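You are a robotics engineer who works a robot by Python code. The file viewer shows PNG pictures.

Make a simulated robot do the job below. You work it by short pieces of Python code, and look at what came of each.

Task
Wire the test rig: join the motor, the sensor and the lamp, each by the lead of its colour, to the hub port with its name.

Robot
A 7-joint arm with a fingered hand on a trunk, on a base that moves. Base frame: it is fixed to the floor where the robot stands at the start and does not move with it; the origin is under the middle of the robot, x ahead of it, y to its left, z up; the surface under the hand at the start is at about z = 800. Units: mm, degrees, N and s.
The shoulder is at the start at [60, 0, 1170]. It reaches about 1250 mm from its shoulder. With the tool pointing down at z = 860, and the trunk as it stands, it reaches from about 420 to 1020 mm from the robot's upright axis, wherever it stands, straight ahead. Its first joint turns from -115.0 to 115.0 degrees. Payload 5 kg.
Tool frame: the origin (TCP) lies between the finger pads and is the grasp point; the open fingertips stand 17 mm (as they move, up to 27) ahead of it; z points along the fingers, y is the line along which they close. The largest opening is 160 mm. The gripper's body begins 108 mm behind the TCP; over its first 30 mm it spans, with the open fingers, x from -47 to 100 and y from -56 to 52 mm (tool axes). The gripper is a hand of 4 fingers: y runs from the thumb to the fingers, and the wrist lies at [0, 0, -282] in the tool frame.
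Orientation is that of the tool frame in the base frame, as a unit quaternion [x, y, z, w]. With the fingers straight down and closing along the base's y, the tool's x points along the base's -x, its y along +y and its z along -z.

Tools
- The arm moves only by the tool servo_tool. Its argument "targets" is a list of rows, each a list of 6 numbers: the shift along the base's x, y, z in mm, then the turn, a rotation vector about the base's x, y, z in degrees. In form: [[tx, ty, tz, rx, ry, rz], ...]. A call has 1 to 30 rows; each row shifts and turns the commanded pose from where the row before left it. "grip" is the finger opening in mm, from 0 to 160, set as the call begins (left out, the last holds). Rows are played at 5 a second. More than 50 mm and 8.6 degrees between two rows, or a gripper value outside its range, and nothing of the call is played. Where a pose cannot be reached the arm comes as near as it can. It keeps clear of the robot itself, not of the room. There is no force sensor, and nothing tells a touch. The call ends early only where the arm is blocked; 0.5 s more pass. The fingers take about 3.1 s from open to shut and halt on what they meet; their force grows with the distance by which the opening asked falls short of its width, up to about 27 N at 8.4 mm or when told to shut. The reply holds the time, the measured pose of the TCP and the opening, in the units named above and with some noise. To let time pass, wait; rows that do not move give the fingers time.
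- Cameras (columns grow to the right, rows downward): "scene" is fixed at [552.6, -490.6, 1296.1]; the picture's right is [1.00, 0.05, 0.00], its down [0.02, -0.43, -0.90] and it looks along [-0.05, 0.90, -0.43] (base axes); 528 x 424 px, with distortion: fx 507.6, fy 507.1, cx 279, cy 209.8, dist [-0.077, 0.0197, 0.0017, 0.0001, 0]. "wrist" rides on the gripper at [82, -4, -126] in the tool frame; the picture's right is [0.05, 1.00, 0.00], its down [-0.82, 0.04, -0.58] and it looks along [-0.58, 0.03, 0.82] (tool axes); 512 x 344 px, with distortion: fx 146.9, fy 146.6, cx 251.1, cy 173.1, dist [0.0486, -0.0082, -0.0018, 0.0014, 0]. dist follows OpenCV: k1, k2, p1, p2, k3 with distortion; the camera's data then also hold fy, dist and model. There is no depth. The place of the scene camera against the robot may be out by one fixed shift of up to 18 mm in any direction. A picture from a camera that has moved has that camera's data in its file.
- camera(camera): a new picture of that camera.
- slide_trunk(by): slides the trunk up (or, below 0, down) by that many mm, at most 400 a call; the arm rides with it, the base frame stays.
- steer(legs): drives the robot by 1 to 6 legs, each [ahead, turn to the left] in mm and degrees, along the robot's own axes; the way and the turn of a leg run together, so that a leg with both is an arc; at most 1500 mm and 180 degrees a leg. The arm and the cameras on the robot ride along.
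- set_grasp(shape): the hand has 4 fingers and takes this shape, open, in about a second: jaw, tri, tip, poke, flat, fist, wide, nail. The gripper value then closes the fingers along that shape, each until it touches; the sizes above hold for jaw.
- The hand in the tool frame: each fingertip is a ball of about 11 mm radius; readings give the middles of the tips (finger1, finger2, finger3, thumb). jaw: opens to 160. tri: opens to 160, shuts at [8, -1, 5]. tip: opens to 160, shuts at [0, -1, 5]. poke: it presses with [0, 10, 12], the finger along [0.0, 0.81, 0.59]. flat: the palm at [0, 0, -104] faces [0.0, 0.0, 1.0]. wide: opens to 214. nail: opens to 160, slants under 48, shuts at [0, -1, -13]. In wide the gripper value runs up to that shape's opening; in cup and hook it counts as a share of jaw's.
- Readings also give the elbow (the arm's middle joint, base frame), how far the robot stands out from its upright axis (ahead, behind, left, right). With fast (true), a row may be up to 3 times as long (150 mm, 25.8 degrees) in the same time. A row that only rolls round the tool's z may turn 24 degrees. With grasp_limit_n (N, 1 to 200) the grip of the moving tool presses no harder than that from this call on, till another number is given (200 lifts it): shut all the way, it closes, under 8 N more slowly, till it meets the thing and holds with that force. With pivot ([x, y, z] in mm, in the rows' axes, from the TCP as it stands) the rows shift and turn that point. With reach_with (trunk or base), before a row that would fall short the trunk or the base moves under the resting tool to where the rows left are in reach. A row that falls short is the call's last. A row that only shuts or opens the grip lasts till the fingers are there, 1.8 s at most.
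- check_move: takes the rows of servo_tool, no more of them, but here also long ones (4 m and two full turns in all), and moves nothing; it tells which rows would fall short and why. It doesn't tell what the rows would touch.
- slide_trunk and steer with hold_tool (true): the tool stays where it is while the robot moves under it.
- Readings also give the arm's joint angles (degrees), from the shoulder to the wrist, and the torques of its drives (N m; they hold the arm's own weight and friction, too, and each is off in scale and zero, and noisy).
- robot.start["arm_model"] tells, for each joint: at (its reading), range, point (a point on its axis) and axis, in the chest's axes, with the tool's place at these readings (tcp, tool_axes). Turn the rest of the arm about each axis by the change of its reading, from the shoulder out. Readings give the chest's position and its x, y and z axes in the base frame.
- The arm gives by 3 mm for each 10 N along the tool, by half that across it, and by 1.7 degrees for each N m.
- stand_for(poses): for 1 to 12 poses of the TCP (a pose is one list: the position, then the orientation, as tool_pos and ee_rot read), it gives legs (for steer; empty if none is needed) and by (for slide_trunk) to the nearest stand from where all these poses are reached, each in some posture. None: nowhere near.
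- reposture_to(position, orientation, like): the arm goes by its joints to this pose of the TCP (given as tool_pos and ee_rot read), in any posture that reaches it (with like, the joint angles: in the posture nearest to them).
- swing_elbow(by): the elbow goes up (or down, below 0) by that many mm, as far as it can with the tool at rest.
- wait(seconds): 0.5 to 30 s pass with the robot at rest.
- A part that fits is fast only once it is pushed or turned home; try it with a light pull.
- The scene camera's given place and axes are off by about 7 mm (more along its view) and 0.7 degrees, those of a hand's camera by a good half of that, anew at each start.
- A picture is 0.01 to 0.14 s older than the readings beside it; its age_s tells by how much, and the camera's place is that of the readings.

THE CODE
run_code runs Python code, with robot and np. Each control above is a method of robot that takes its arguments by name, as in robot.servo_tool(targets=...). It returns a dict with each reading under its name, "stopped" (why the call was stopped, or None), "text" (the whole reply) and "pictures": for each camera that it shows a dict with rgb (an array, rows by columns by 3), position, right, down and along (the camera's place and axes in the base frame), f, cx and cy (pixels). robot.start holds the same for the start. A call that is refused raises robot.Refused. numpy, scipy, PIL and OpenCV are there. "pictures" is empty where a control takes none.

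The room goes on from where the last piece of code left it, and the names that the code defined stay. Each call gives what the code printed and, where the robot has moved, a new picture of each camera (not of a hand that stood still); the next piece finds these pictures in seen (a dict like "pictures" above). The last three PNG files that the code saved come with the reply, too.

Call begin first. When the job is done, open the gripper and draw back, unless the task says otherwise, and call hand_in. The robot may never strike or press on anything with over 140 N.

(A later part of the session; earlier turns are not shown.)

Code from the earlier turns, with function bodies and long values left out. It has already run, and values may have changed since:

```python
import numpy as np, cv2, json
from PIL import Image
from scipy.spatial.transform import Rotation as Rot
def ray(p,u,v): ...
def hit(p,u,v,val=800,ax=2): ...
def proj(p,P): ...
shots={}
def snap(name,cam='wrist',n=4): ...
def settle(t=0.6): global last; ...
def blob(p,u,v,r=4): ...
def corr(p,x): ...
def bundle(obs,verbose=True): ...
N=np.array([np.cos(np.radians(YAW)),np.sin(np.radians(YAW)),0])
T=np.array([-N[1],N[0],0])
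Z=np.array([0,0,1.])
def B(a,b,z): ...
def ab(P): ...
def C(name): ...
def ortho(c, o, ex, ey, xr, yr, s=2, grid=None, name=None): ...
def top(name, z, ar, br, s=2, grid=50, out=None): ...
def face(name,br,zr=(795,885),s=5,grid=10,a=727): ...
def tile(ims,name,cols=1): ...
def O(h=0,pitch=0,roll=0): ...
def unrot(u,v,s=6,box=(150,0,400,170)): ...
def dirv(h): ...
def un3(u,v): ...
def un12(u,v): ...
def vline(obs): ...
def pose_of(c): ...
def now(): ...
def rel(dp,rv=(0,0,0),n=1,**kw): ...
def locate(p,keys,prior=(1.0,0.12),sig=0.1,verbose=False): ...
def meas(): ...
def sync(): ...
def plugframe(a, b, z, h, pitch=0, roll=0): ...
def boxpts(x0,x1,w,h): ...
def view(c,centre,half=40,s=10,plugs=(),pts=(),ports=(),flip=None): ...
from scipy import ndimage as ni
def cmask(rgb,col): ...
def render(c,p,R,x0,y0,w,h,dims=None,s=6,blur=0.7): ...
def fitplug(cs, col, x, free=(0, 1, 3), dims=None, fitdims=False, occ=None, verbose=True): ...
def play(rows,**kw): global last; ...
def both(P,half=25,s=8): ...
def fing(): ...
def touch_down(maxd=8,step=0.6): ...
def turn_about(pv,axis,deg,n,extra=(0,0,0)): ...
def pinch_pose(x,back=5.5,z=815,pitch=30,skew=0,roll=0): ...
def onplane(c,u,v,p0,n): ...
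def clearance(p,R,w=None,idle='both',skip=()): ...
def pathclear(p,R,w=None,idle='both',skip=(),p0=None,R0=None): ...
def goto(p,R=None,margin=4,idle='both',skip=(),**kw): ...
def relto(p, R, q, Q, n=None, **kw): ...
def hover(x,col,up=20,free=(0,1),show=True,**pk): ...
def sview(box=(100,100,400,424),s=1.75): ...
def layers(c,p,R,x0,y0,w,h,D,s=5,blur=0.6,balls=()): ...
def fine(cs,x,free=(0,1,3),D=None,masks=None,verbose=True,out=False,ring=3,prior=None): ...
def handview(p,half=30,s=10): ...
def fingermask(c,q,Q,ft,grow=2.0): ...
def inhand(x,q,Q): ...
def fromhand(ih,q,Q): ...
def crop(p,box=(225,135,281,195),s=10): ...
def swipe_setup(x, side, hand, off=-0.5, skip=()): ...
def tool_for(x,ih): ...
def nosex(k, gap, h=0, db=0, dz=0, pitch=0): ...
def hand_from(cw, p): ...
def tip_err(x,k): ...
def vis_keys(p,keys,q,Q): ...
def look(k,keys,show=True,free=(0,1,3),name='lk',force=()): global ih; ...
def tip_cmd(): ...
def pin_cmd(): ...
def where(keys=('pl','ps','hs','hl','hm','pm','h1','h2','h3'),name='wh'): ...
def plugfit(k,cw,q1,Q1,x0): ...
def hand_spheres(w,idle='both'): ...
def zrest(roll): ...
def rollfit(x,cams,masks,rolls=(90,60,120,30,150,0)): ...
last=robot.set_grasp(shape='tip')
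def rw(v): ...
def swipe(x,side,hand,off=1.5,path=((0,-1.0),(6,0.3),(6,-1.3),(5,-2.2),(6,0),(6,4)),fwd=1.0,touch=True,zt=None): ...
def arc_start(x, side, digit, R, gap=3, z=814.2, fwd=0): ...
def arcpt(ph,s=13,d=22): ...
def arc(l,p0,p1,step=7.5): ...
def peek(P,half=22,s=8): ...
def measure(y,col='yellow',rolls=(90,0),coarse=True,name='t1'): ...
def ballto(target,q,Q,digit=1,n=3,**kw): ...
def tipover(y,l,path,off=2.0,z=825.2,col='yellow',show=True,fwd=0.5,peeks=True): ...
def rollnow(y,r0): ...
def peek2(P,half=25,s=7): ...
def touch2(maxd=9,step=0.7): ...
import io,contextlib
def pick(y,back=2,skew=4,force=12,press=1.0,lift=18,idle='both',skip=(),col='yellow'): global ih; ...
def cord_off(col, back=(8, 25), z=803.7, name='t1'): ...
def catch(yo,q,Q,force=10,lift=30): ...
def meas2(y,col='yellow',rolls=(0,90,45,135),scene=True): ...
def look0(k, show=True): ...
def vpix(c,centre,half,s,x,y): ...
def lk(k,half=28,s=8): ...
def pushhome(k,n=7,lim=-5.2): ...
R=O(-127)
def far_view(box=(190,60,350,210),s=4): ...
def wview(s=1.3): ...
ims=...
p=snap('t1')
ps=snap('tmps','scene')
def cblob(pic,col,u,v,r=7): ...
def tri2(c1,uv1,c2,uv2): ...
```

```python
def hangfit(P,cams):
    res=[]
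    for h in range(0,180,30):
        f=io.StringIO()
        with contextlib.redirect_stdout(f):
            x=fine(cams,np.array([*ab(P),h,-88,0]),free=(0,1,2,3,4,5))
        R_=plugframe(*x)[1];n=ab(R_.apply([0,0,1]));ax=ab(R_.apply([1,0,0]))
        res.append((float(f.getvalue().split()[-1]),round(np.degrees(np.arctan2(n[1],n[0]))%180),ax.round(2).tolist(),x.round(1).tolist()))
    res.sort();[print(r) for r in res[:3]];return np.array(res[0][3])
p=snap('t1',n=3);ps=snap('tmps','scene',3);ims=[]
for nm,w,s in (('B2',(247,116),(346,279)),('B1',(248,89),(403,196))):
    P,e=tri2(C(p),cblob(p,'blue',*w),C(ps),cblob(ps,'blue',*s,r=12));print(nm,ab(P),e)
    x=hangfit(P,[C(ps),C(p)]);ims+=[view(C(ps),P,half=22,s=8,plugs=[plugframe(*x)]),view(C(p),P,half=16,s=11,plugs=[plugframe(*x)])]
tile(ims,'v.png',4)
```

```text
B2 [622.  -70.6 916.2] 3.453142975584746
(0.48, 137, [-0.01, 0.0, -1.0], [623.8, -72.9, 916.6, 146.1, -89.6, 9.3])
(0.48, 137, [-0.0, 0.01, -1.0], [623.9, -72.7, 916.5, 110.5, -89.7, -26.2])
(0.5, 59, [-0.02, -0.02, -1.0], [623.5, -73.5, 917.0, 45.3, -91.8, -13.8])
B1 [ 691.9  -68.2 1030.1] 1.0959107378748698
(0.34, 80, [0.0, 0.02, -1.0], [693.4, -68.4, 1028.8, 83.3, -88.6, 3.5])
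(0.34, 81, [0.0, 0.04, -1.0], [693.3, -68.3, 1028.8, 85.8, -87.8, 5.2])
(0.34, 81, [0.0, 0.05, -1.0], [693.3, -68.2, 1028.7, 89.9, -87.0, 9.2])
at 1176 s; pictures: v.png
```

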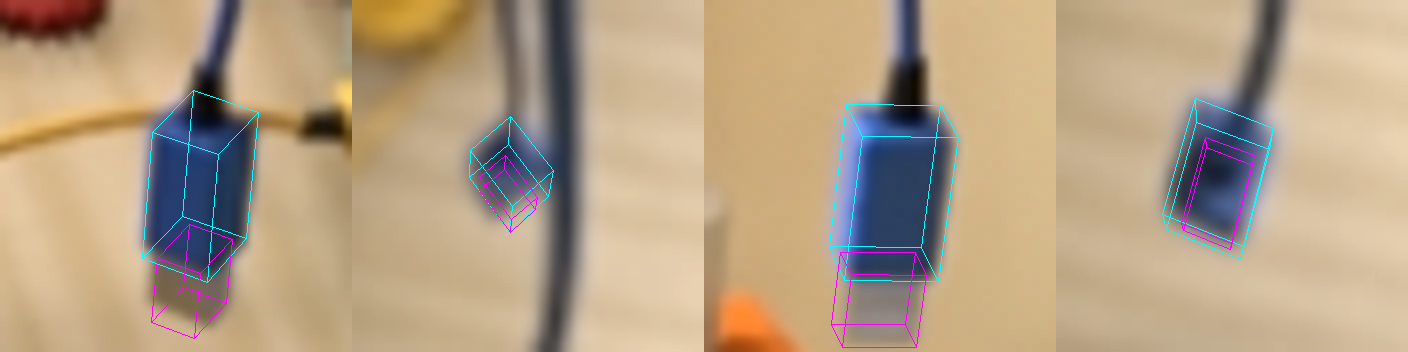

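```python
R=O(-155)
goto(B(672,-92,1150),R,it=0,idle='in',step=8,astep=2);settle(2.0)
p=snap('t1',n=2);ps=snap('tmps','scene',2)
def findplugs(col,guesses,p,ps):
    out=[]
    for g in guesses:
        w=proj(C(p),g)[0];s=proj(C(ps),g)[0]
        w=cblob(p,col,*w,r=9);s=cblob(ps,col,*s,r=14);s=cblob(ps,col,*s,r=11)
        P,e=tri2(C(p),w,C(ps),s);print(ab(P),round(e,1));out.append(P)
    return out
q,Q=pose_of(p);dR=Rot.from_euler('z',20,degrees=True);q0=B(638.9,-86,1189.1)
g=[q+dR.apply(B(623.8,-72.9,916.6)-q0),q+dR.apply(B(693,-68.4,1029)-q0)]
g=findplugs('blue',g,p,ps)
tile([view(C(ps),g[0],half=22,s=9),view(C(p),g[0],half=22,s=9),view(C(ps),g[1],half=22,s=9)],'v.png',3)
```

```text
at [ 674.4  -93.4 1148.7] err [ 2.4 -1.4 -1.3] [-0.2  0.1 -0.3] w 0.8 q [-44.3, 38.9, -51.5, 108.7, 38.5, 51.7, 26.0] t 1178.1
[650.9 -88.4 878.3] 4.9
[717.6 -59.7 990.2] 0.7
at 1180 s; pictures: scene, wrist, v.png
```

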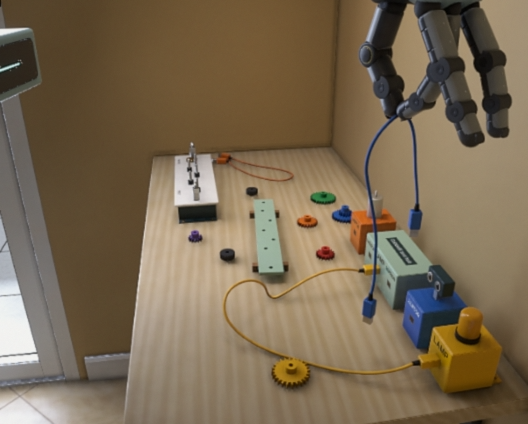

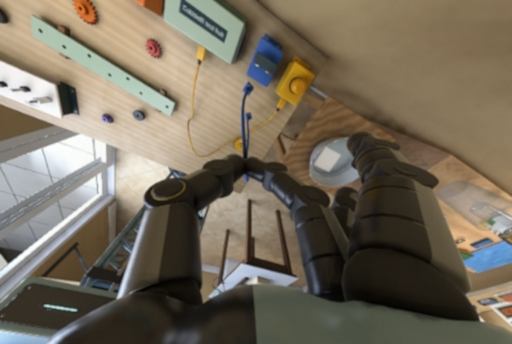

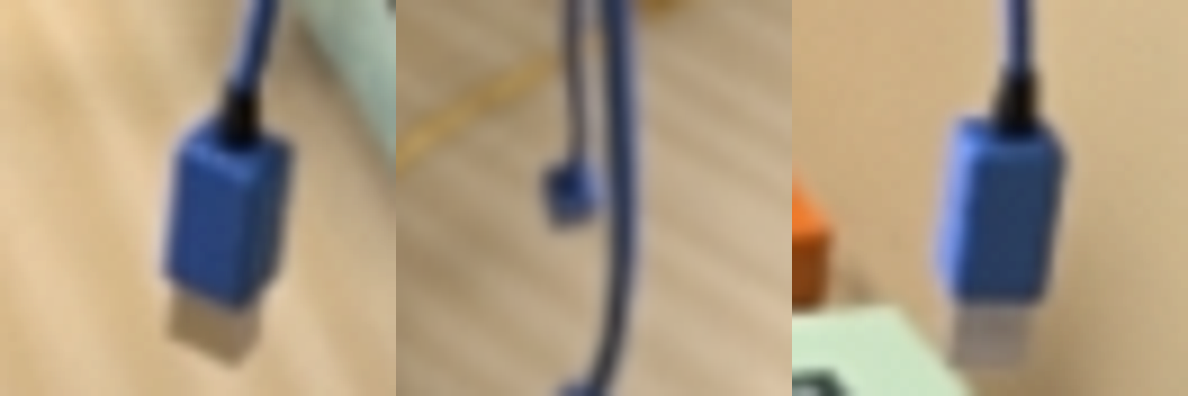

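```python
settle(4)
p=snap('t1',n=4);ps=snap('tmps','scene',6);ims=[]
g=findplugs('blue',g,p,ps)
for P in g:
    res=[]
    for h in range(0,180,15):
        f=io.StringIO()
        with contextlib.redirect_stdout(f): x=fine([C(ps)],np.array([*ab(P),h,-89.5,0]),free=(0,2),D=[24,14.5,11.3,12.5,12,8,9.5])
        res.append((h,float(f.getvalue().split()[-1])))
    print(res)
tile([view(C(ps),g[0],half=20,s=12),view(C(p),g[0],half=12,s=20),view(C(ps),g[1],half=20,s=12)],'v.png',3)
```

```text
[652.5 -91.  879.5] 5.2
[718.5 -59.9 990.1] 2.2
[(0, 0.48), (15, 0.5), (30, 0.47), (45, 0.3), (60, 0.28), (75, 0.39), (90, 0.47), (105, 0.53), (120, 0.38), (135, 0.29), (150, 0.49), (165, 0.81)]
[(0, 0.49), (15, 0.76), (30, 0.86), (45, 0.52), (60, 0.43), (75, 0.28), (90, 0.33), (105, 0.64), (120, 0.77), (135, 0.55), (150, 0.35), (165, 0.28)]
at 1184 s; pictures: scene, wrist, v.png
```

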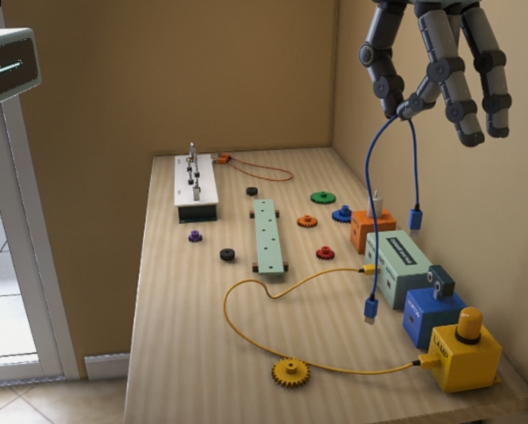

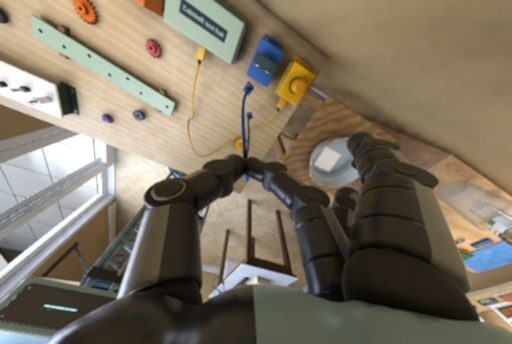

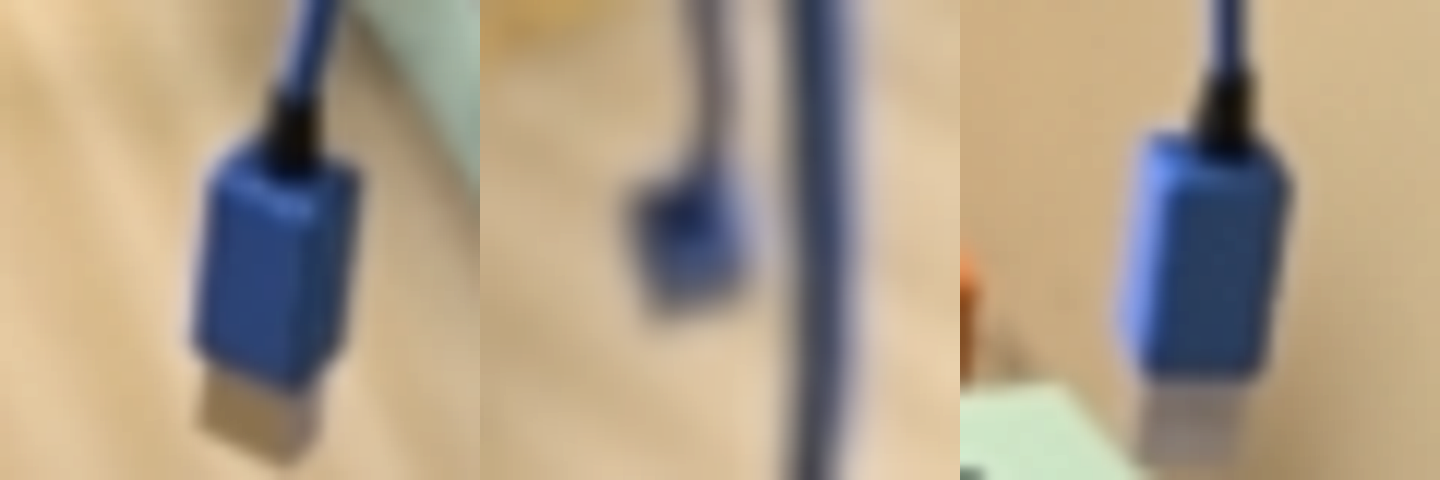

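```python
rel(10*N+29*T-45*Z,n=8);settle(1.0)
rel(-9*Z,n=2);ims=[sview(box=(290,170,440,380),s=2.6)]
rel(dirv(205)*25-9*Z,n=4);ims.append(sview(box=(290,170,440,380),s=2.6))
rel(dirv(205)*35-28*Z,n=6);settle(0.5);ims.append(sview(box=(290,170,440,380),s=2.6))
tile(ims,'v.png',3)
```

```text
at 1192 s; pictures: scene, wrist, v.png
```

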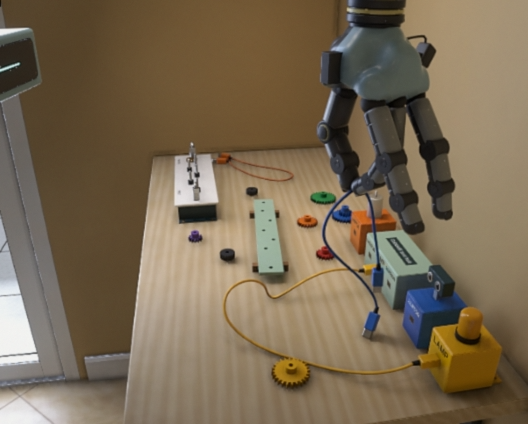

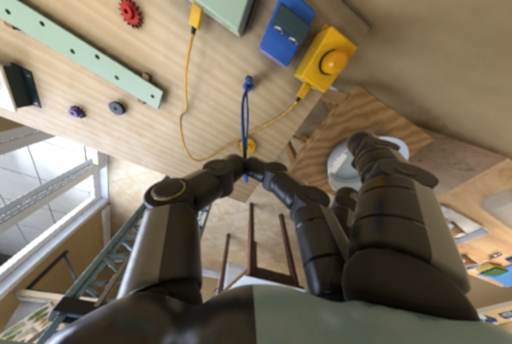

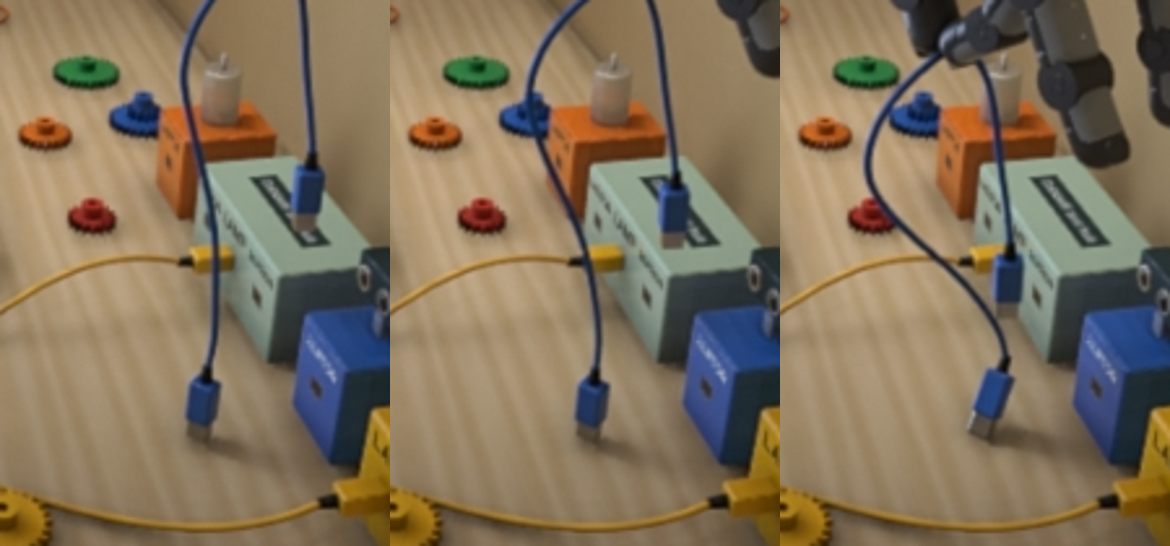

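```python
ims=[]
for d,dz in ((50,6),(45,-4),(35,-16)):
    rel(dirv(200)*d+dz*Z,n=6);settle(0.5);ims.append(sview(box=(240,170,420,380),s=2.6))
print(ab(meas()[0]))
tile(ims,'v.png',3)
```

```text
[ 506.4 -132.9 1043.3]
at 1199 s; pictures: scene, wrist, v.png
```

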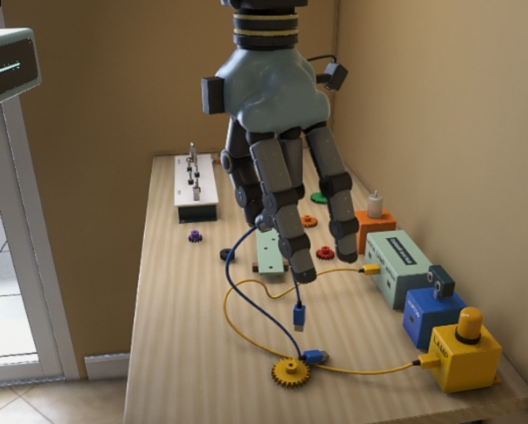

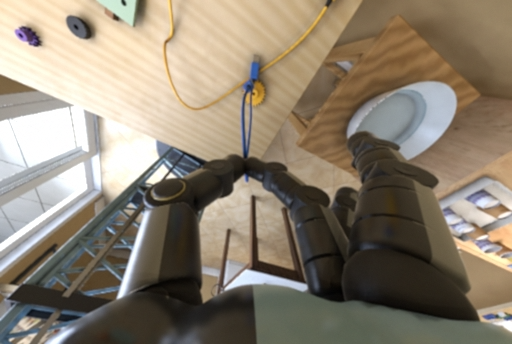

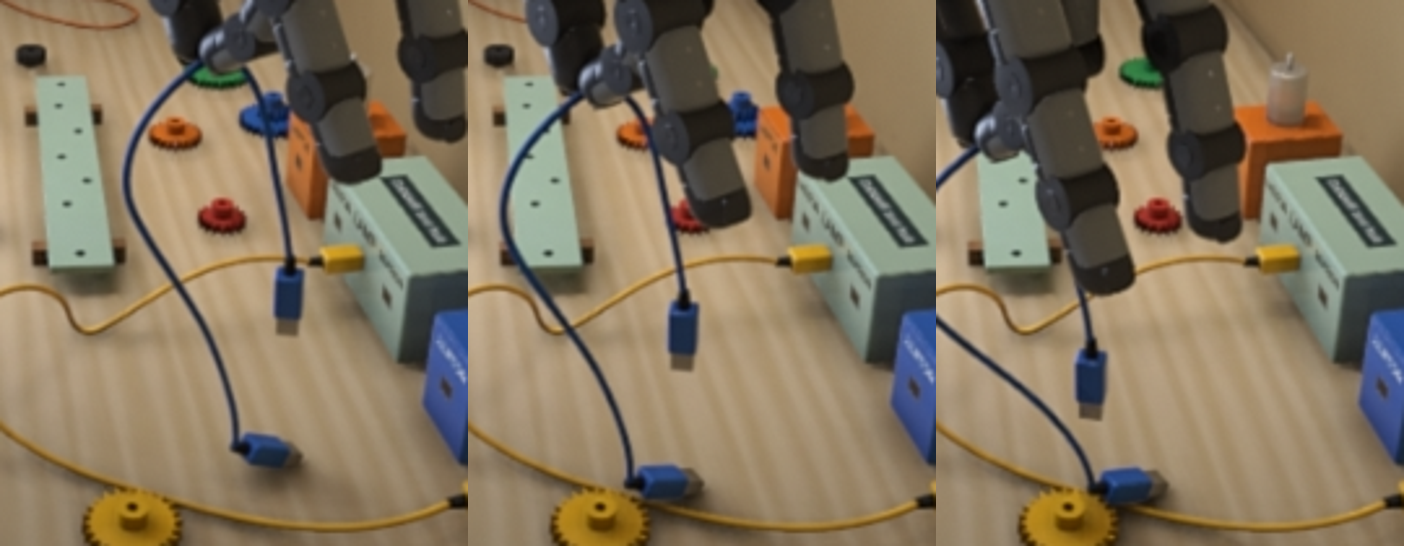

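```python
ims=[]
rel(28*Z+8*N+6*T,n=4);settle(0.5);ims.append(sview(box=(240,170,420,380),s=2.6))
rel(35*N+35*T,n=6);settle(0.5);ims.append(sview(box=(240,170,420,380),s=2.6))
rel(25*N+15*T,n=4);settle(0.5);ims.append(sview(box=(240,170,420,380),s=2.6))
print(ab(meas()[0]))
tile(ims,'v.png',3)
```

```text
[ 573.8  -77.1 1071.8]
at 1206 s; pictures: scene, wrist, v.png
```

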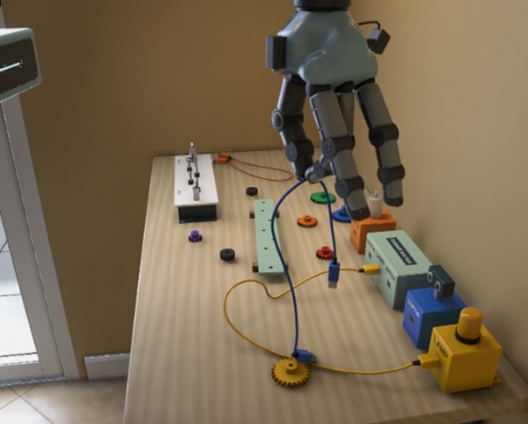

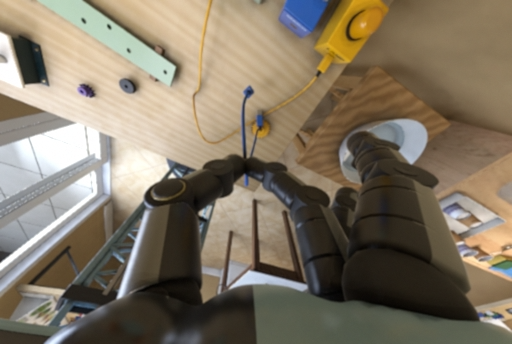

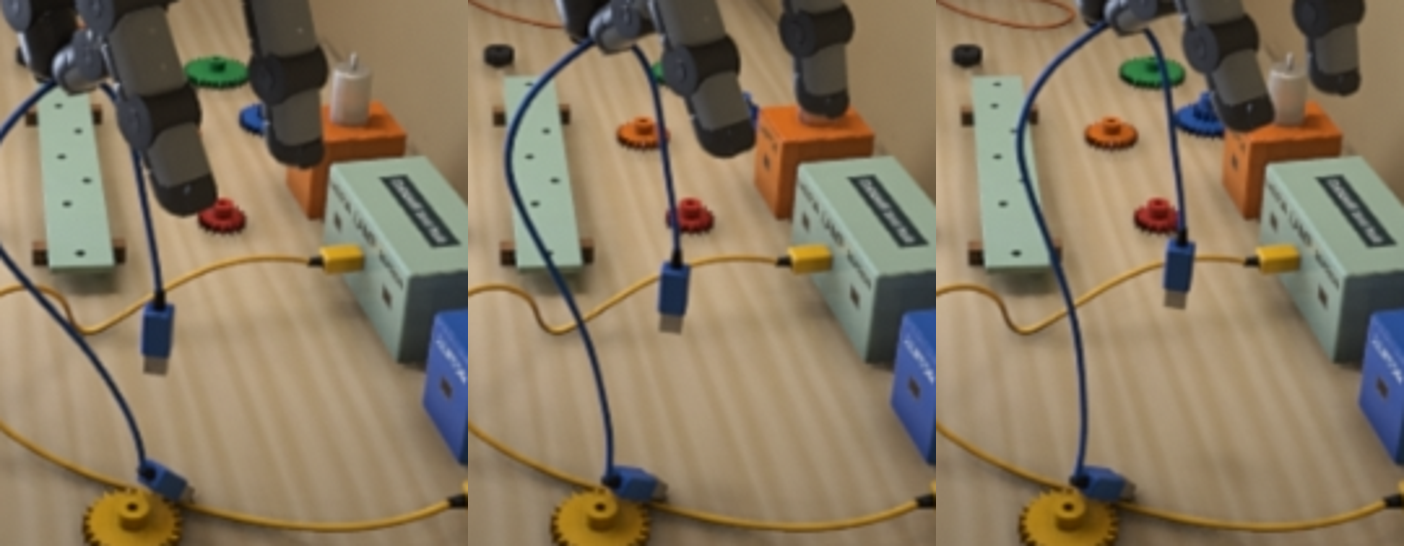

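```python
ims=[]
rel(-15*N-20*T+20*Z,n=5);rel(35*Z,n=5);settle(1.0);ims.append(sview(box=(240,140,420,380),s=2.4))
rel(60*N+50*T+10*Z,n=8);settle(2.0);ims.append(sview(box=(240,140,420,380),s=2.4))
print(ab(meas()[0]))
tile(ims,'v.png',3)
```

```text
[ 618.7  -45.3 1137.1]
at 1214 s; pictures: scene, wrist, v.png
```

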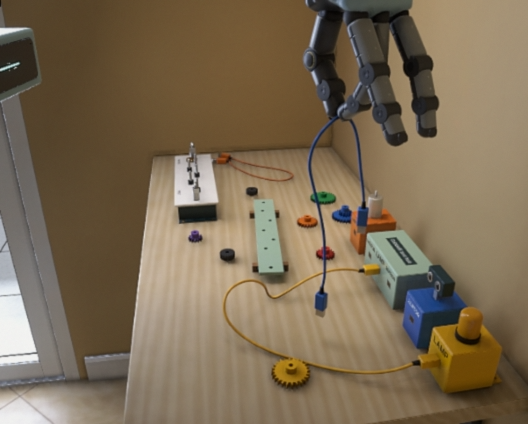

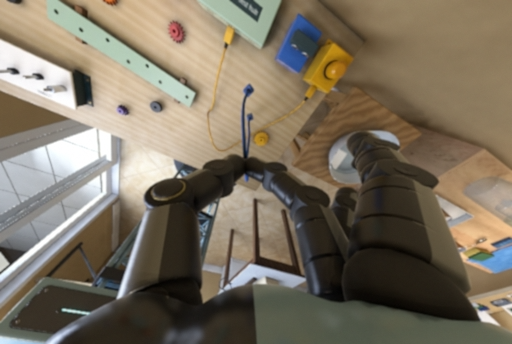

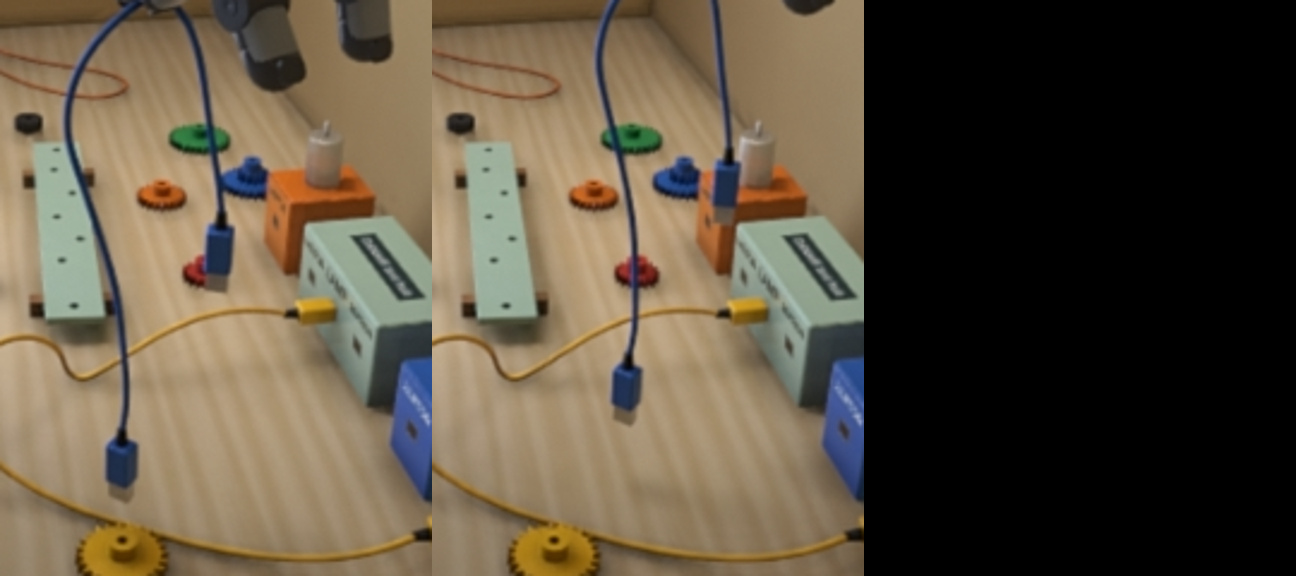

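```python
goto(B(710,-36,1125),R,it=0,idle='in',step=8);settle(2.0)
p=snap('t1',n=2);ps=snap('tmps','scene',2);q,Q=pose_of(p)
g=findplugs('blue',[q+(B(652.5,-91,879.5)-B(674.4,-93.4,1148.7)),q+(B(718.5,-60,990)-B(674.4,-93.4,1148.7))],p,ps)
dz=g[0][2]-25-802;print(dz)
ims=[]
rel(-(dz+1)*Z,n=5);settle(0.5)
rel(dirv(200)*45-5*Z,n=6);ims.append(sview(box=(260,170,440,380),s=2.4))
rel(dirv(200)*35-14*Z,n=5);settle(0.5);ims.append(sview(box=(260,170,440,380),s=2.4))
rel(dirv(190)*22-18*Z,n=4);settle(0.5);ims.append(sview(box=(260,170,440,380),s=2.4))
print(ab(meas()[0]))
tile(ims,'v.png',3)
```

```text
at [ 711.   -36.8 1125.3] err [ 1.  -0.8  0.3] [ 0.2 -0.2  0.1] w 0.8 q [-46.3, 43.0, -48.9, 104.3, 41.0, 52.0, 30.1] t 1216.8
[687.7 -33.5 853.9] 3.5
[751.7  -2.8 964.4] 1.3
26.897588900976075
[ 614.1  -67.8 1059.7]
at 1227 s; pictures: scene, wrist, v.png
```

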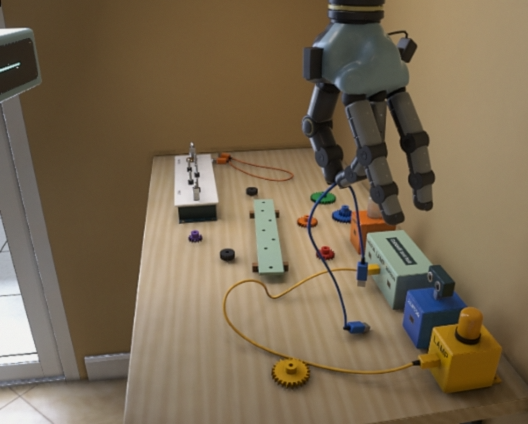

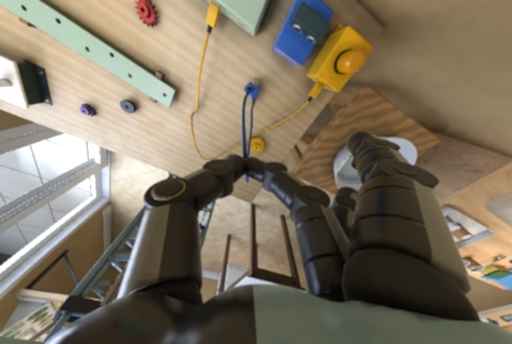

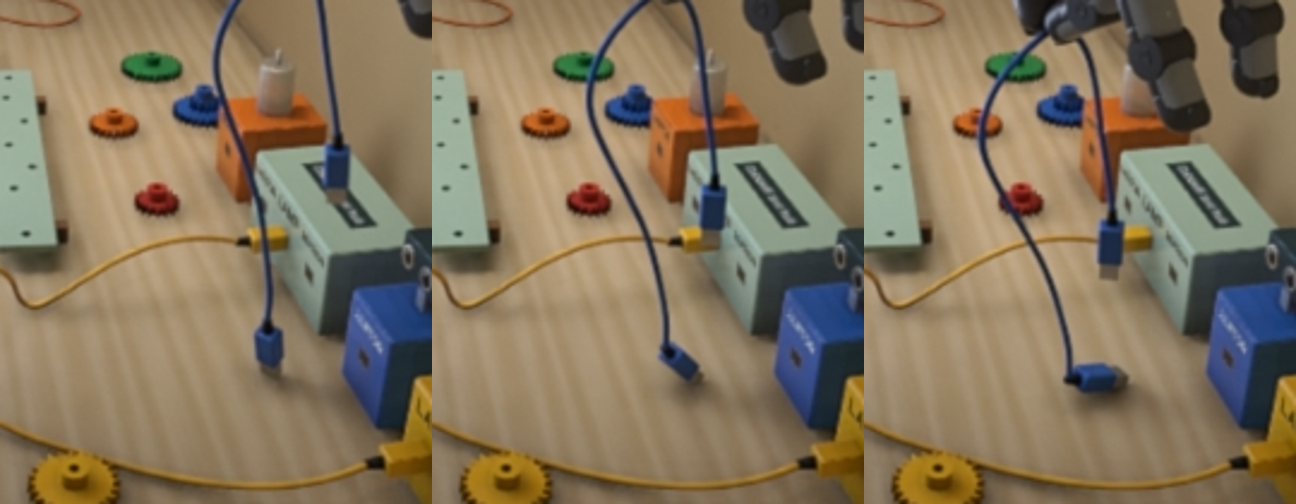

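```python
R=O(-175);ims=[]
goto(B(590,-50,1025),O(-165),it=0,idle='in',step=7,astep=2);settle(0.5);ims.append(sview(box=(220,170,420,380),s=2.4))
goto(B(556,-16,994),R,it=0,idle='in',step=7,astep=2);settle(1.0);ims.append(sview(box=(220,170,420,380),s=2.4))
tile(ims,'v.png',2)
```

```text
at [ 590.   -48.7 1025.1] err [0.  1.3 0.1] [-0.2  0.4  0.1] w 0.8 q [-45.4, 42.6, -44.1, 123.1, 52.8, 36.2, 24.9] t 1228.7
at [555.8 -17.5 993.3] err [-0.2 -1.5 -0.7] [-0.2 -0.3  0.2] w 0.8 q [-47.2, 43.1, -40.7, 128.3, 60.8, 30.4, 29.9] t 1231.7
at 1233 s; pictures: scene, wrist, v.png
```

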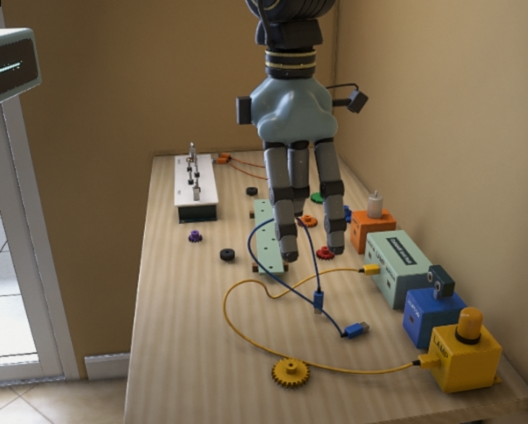

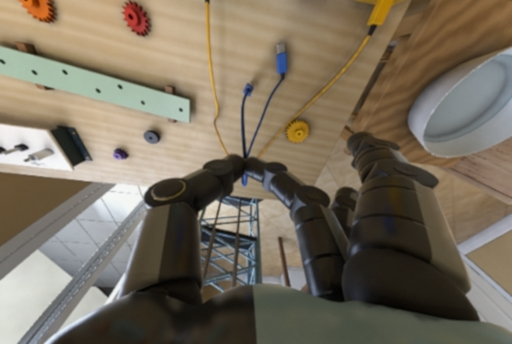

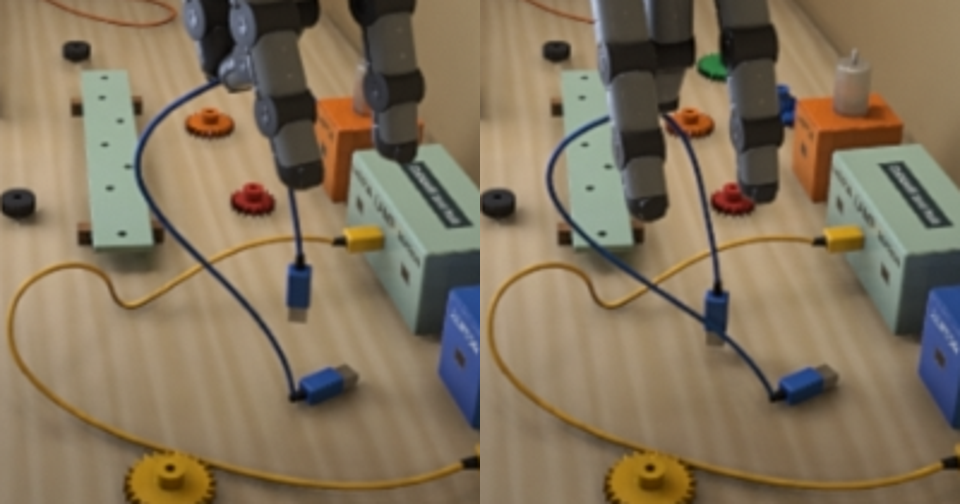

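```python
ims=[]
rel(-7*Z,n=2);settle(0.5)
rel(dirv(230)*35-4*Z,n=5);ims.append(sview(box=(220,200,420,390),s=2.2))
rel(dirv(230)*28-14*Z,n=5);settle(0.5);ims.append(sview(box=(220,200,420,390),s=2.2))
rel(dirv(215)*18-20*Z,n=4);settle(0.5);ims.append(sview(box=(220,200,420,390),s=2.2))
print(ab(meas()[0]))
tile(ims,'v.png',3)
```

```text
[499.7 -75.3 947.9]
at 1239 s; pictures: scene, wrist, v.png
```

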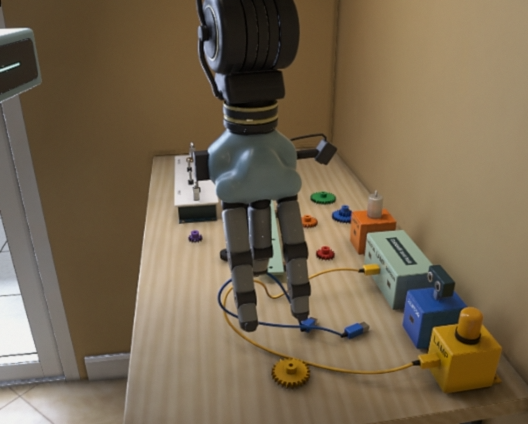

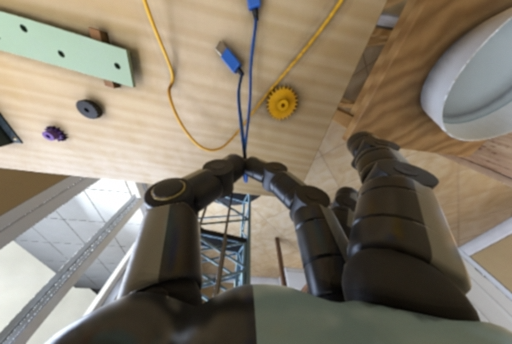

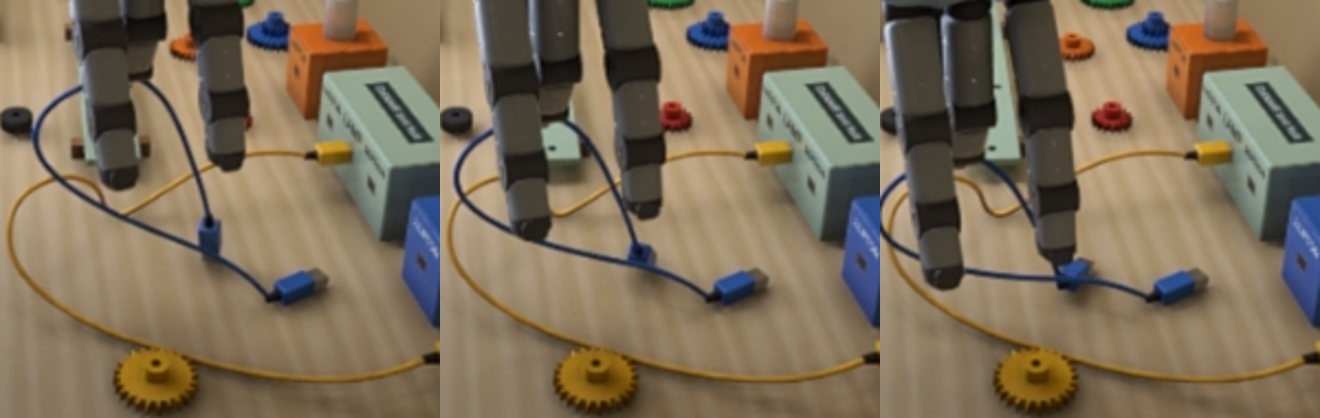

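```python
ims=[]
goto(B(460,-35,905),R,it=0,idle='in',step=7);settle(0.5);ims.append(sview(box=(140,200,420,390),s=2))
goto(B(440,0,860),R,it=0,idle='in',step=7);settle(0.5);ims.append(sview(box=(140,200,420,390),s=2))
goto(B(437,10,838),R,it=0,idle='in',step=7);settle(0.5);ims.append(sview(box=(140,200,420,390),s=2))
tile(ims,'v.png',3)
```

```text
at [461.1 -35.4 906.3] err [ 1.1 -0.4  1.3] [ 0.2  0.3 -0.3] w 0.8 q [-32.0, 47.1, -23.6, 138.1, 98.1, 17.5, -10.9] t 1241.8
at [440.6  -1.  860.7] err [ 0.6 -1.   0.7] [-0.4  0.2  0.2] w 0.8 q [-39.8, 54.6, -24.8, 138.6, 116.1, 22.2, -21.5] t 1244.5
at [437.6  10.7 837.3] err [ 0.6  0.7 -0.7] [ 0.2 -0.3 -0.3] w 0.8 q [-42.2, 58.4, -25.2, 137.8, 121.6, 25.3, -23.5] t 1246.3
at 1247 s; pictures: scene, wrist, v.png
```

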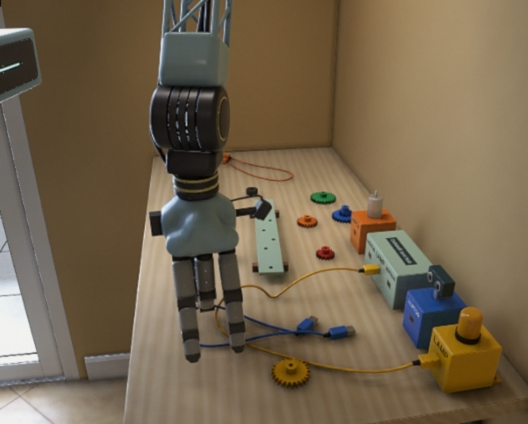

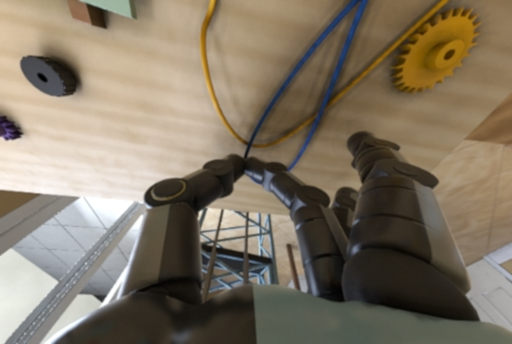

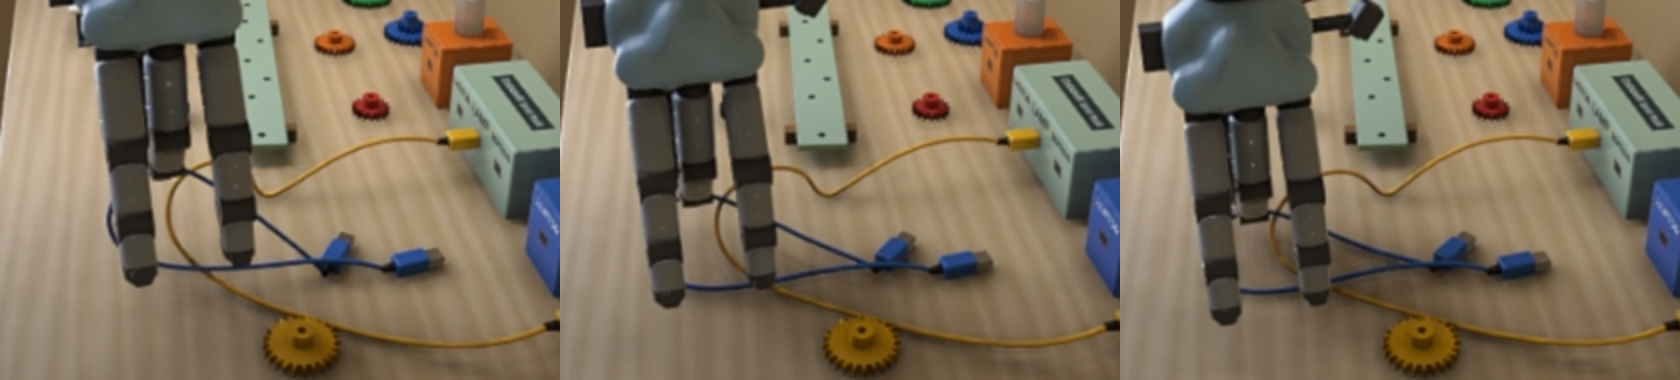

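```python
rel([0,0,0],grip=40);settle(1.0)
rel(110*Z,n=6);settle(0.5)
goto(B(520,0,960),O(-90),it=0,idle='out');goto(B(585,-50,900),O(5),it=0,idle='out');rel([0,0,0],grip=60);settle(0.8)
p=snap('t1');top('t1',806,(400,720),(-160,80),s=3.5,grid=20).save('v.png')
```

```text
at [521.3  -0.3 959.6] err [ 1.3 -0.3 -0.4] [-0.3  0.1  0. ] w 40.0 q [-31.0, 39.3, -18.2, 131.9, 47.0, 15.3, -42.4] t 1254.2
at [586.2 -50.7 899.2] err [ 1.2 -0.7 -0.8] [ 0.2  0.1 -0.1] w 40.0 q [-10.1, 47.3, -1.2, 121.4, 5.3, 11.2, -104.0] t 1257.5
at 1259 s; pictures: scene, wrist, v.png
```

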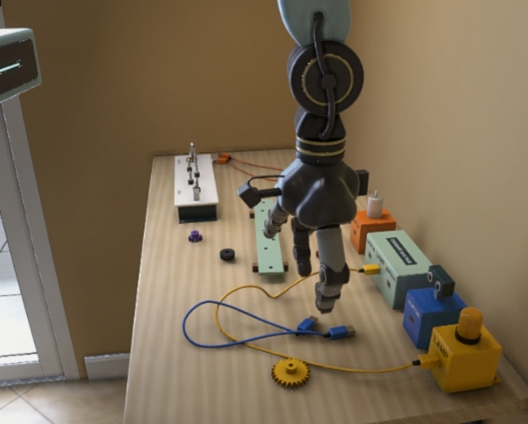

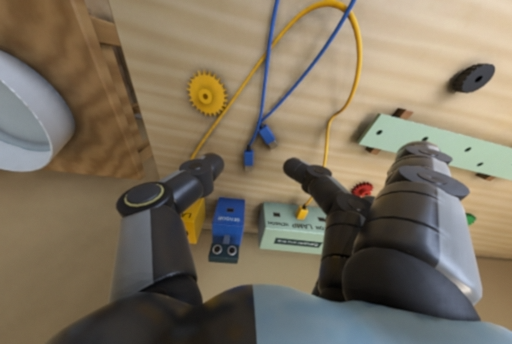

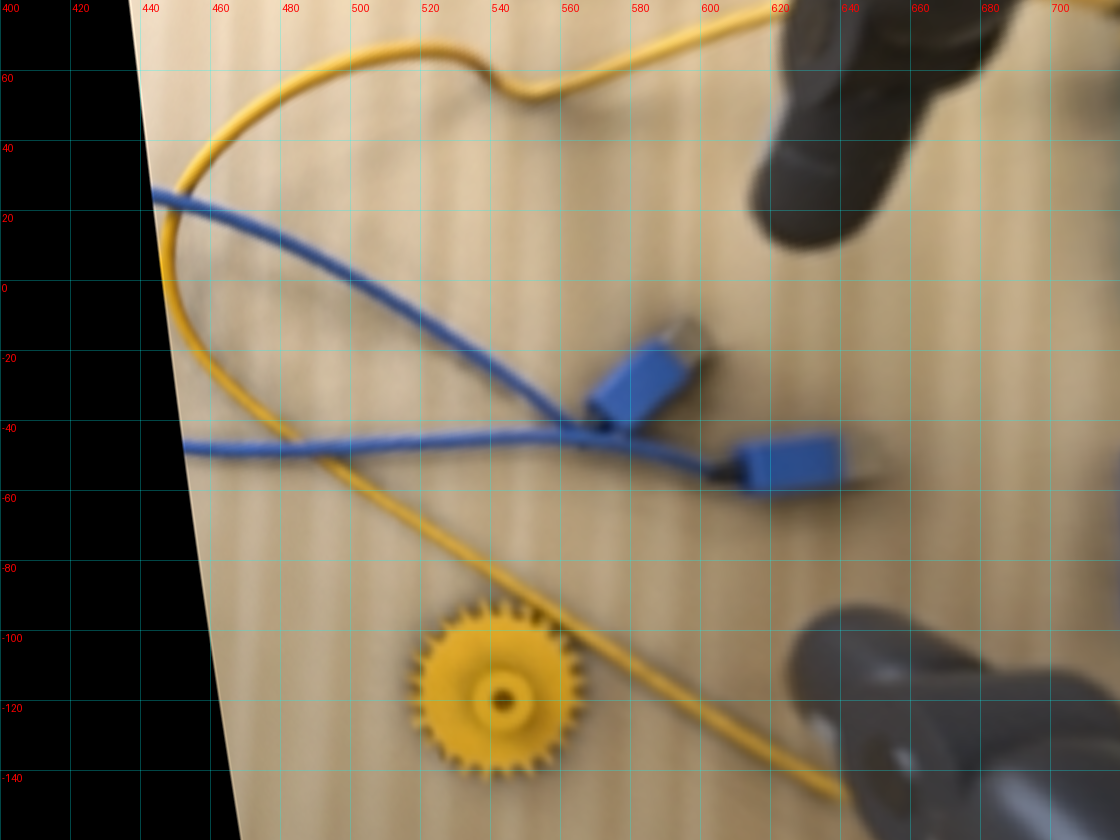

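```python
y=np.array([623,-53,807.3,5,0,0.]);y,c,q,Q=measure(y,'blue',rolls=(0,90))
y1=np.array([581,-30,807.3,42,0,0.]);y1=rollfit(fitplug([c],'blue',y1),[c],[None],rolls=(0,90))
rel([0,0,0],grip=84);settle(0.8)
R=O(4,0,-5);st=B(y[0],y[1],814)-dirv(y[3])*1.5+dirv(y[3]+90)*23;P=st-R.apply(last['fingertips'][1]);print(ab(st),clearance(P,R,idle='out')[:3],clearance(P-35*T,R,idle='out')[:3])
goto(P+25*Z,R,it=0,idle='out');settle(0.5);q,Q=meas();ballto(st,q,Q,n=4)
rel(dirv(-87)*33,n=7);rel(T*5+25*Z,n=3);rel([0,0,0],grip=30);settle(0.6)
goto(B(615,-83,850),O(5),it=0,idle='out');settle(0.5)
y[1]-=28;y,c,q,Q=measure(y,'blue',rolls=(0,90))
tile([view(c,B(*y[:3]),half=30,s=8,plugs=[plugframe(*y)])],'v.png',1)
```

```text
(0.15, [621.5, -53.0, 808.8, 8.4, 0.0, 90.2])
(0.17, [623.3, -53.7, 807.3, 6.2, 0.0, -8.1])
fit [580.2 -33.  807.3  46.8   0.    0.   25.   15.   12. ] cost 10.05
(0.31, [579.4, -31.3, 808.8, 43.9, 0.0, 93.2])
(0.36, [580.4, -30.8, 807.3, 44.0, 0.0, -3.3])
[616.7 -30.5 814. ] [(2.0, 'table', 'finger'), (39.2, 'p_hl', 'idleO'), (44.3, 'ygear', 'thumb')] [(2.0, 'table', 'finger'), (53.5, 'ygear', 'finger'), (53.8, 'p_hl', 'idleO')]
at [621.6 -80.6 850.3] err [1.  0.7 0.9] [ 0.1  0.1 -0.1] w 82.8 q [-14.5, 54.6, -6.9, 114.4, 4.3, 10.8, -100.7] t 1261.8
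at [614.6 -81.5 849.1] err [-0.4  1.5 -0.9] [-0.2  0.  -0.2] w 31.8 q [-7.5, 54.3, -1.5, 114.8, 4.9, 10.9, -106.0] t 1269.6
(0.24, [627.7, -79.3, 807.3, 19.6, 0.0, -0.8])
(0.27, [625.8, -79.9, 808.8, 19.4, 0.0, 90.4])
at 1270 s; pictures: scene, wrist, v.png
```

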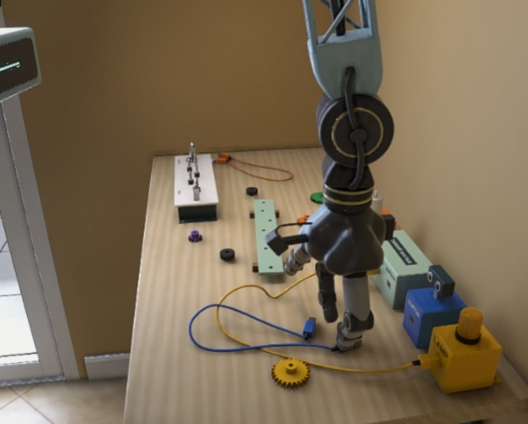

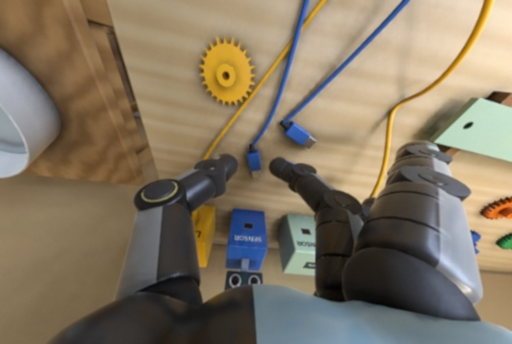

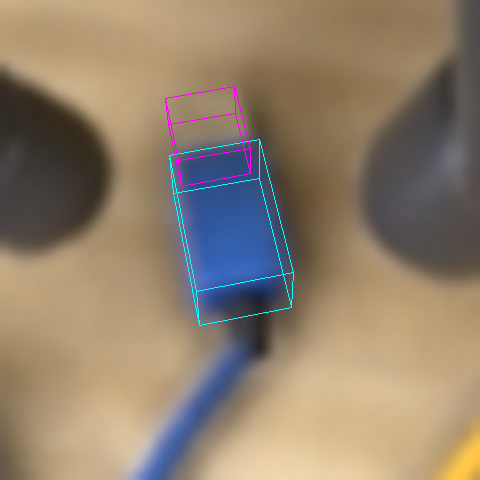

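```python
import inspect
p=snap('t1');snap('tmps','scene',2)
t1=top('t1',807,(480,740),(-180,80),s=3)
t2=top('tmps',807,(480,740),(-180,80),s=3)
tile([t1,t2],'v.png',2)
Image.fromarray(shots['tmps']['rgb']).resize((1056,848),Image.BICUBIC).save('s.png')
print(ab(meas()[0]),fing())
```

```text
[613.7 -81.3 849.5] (31.8, (-0.1, 26.2, 5.9), (-0.8, -27.4, 4.4))
at 1270 s; pictures: v.png, s.png
```

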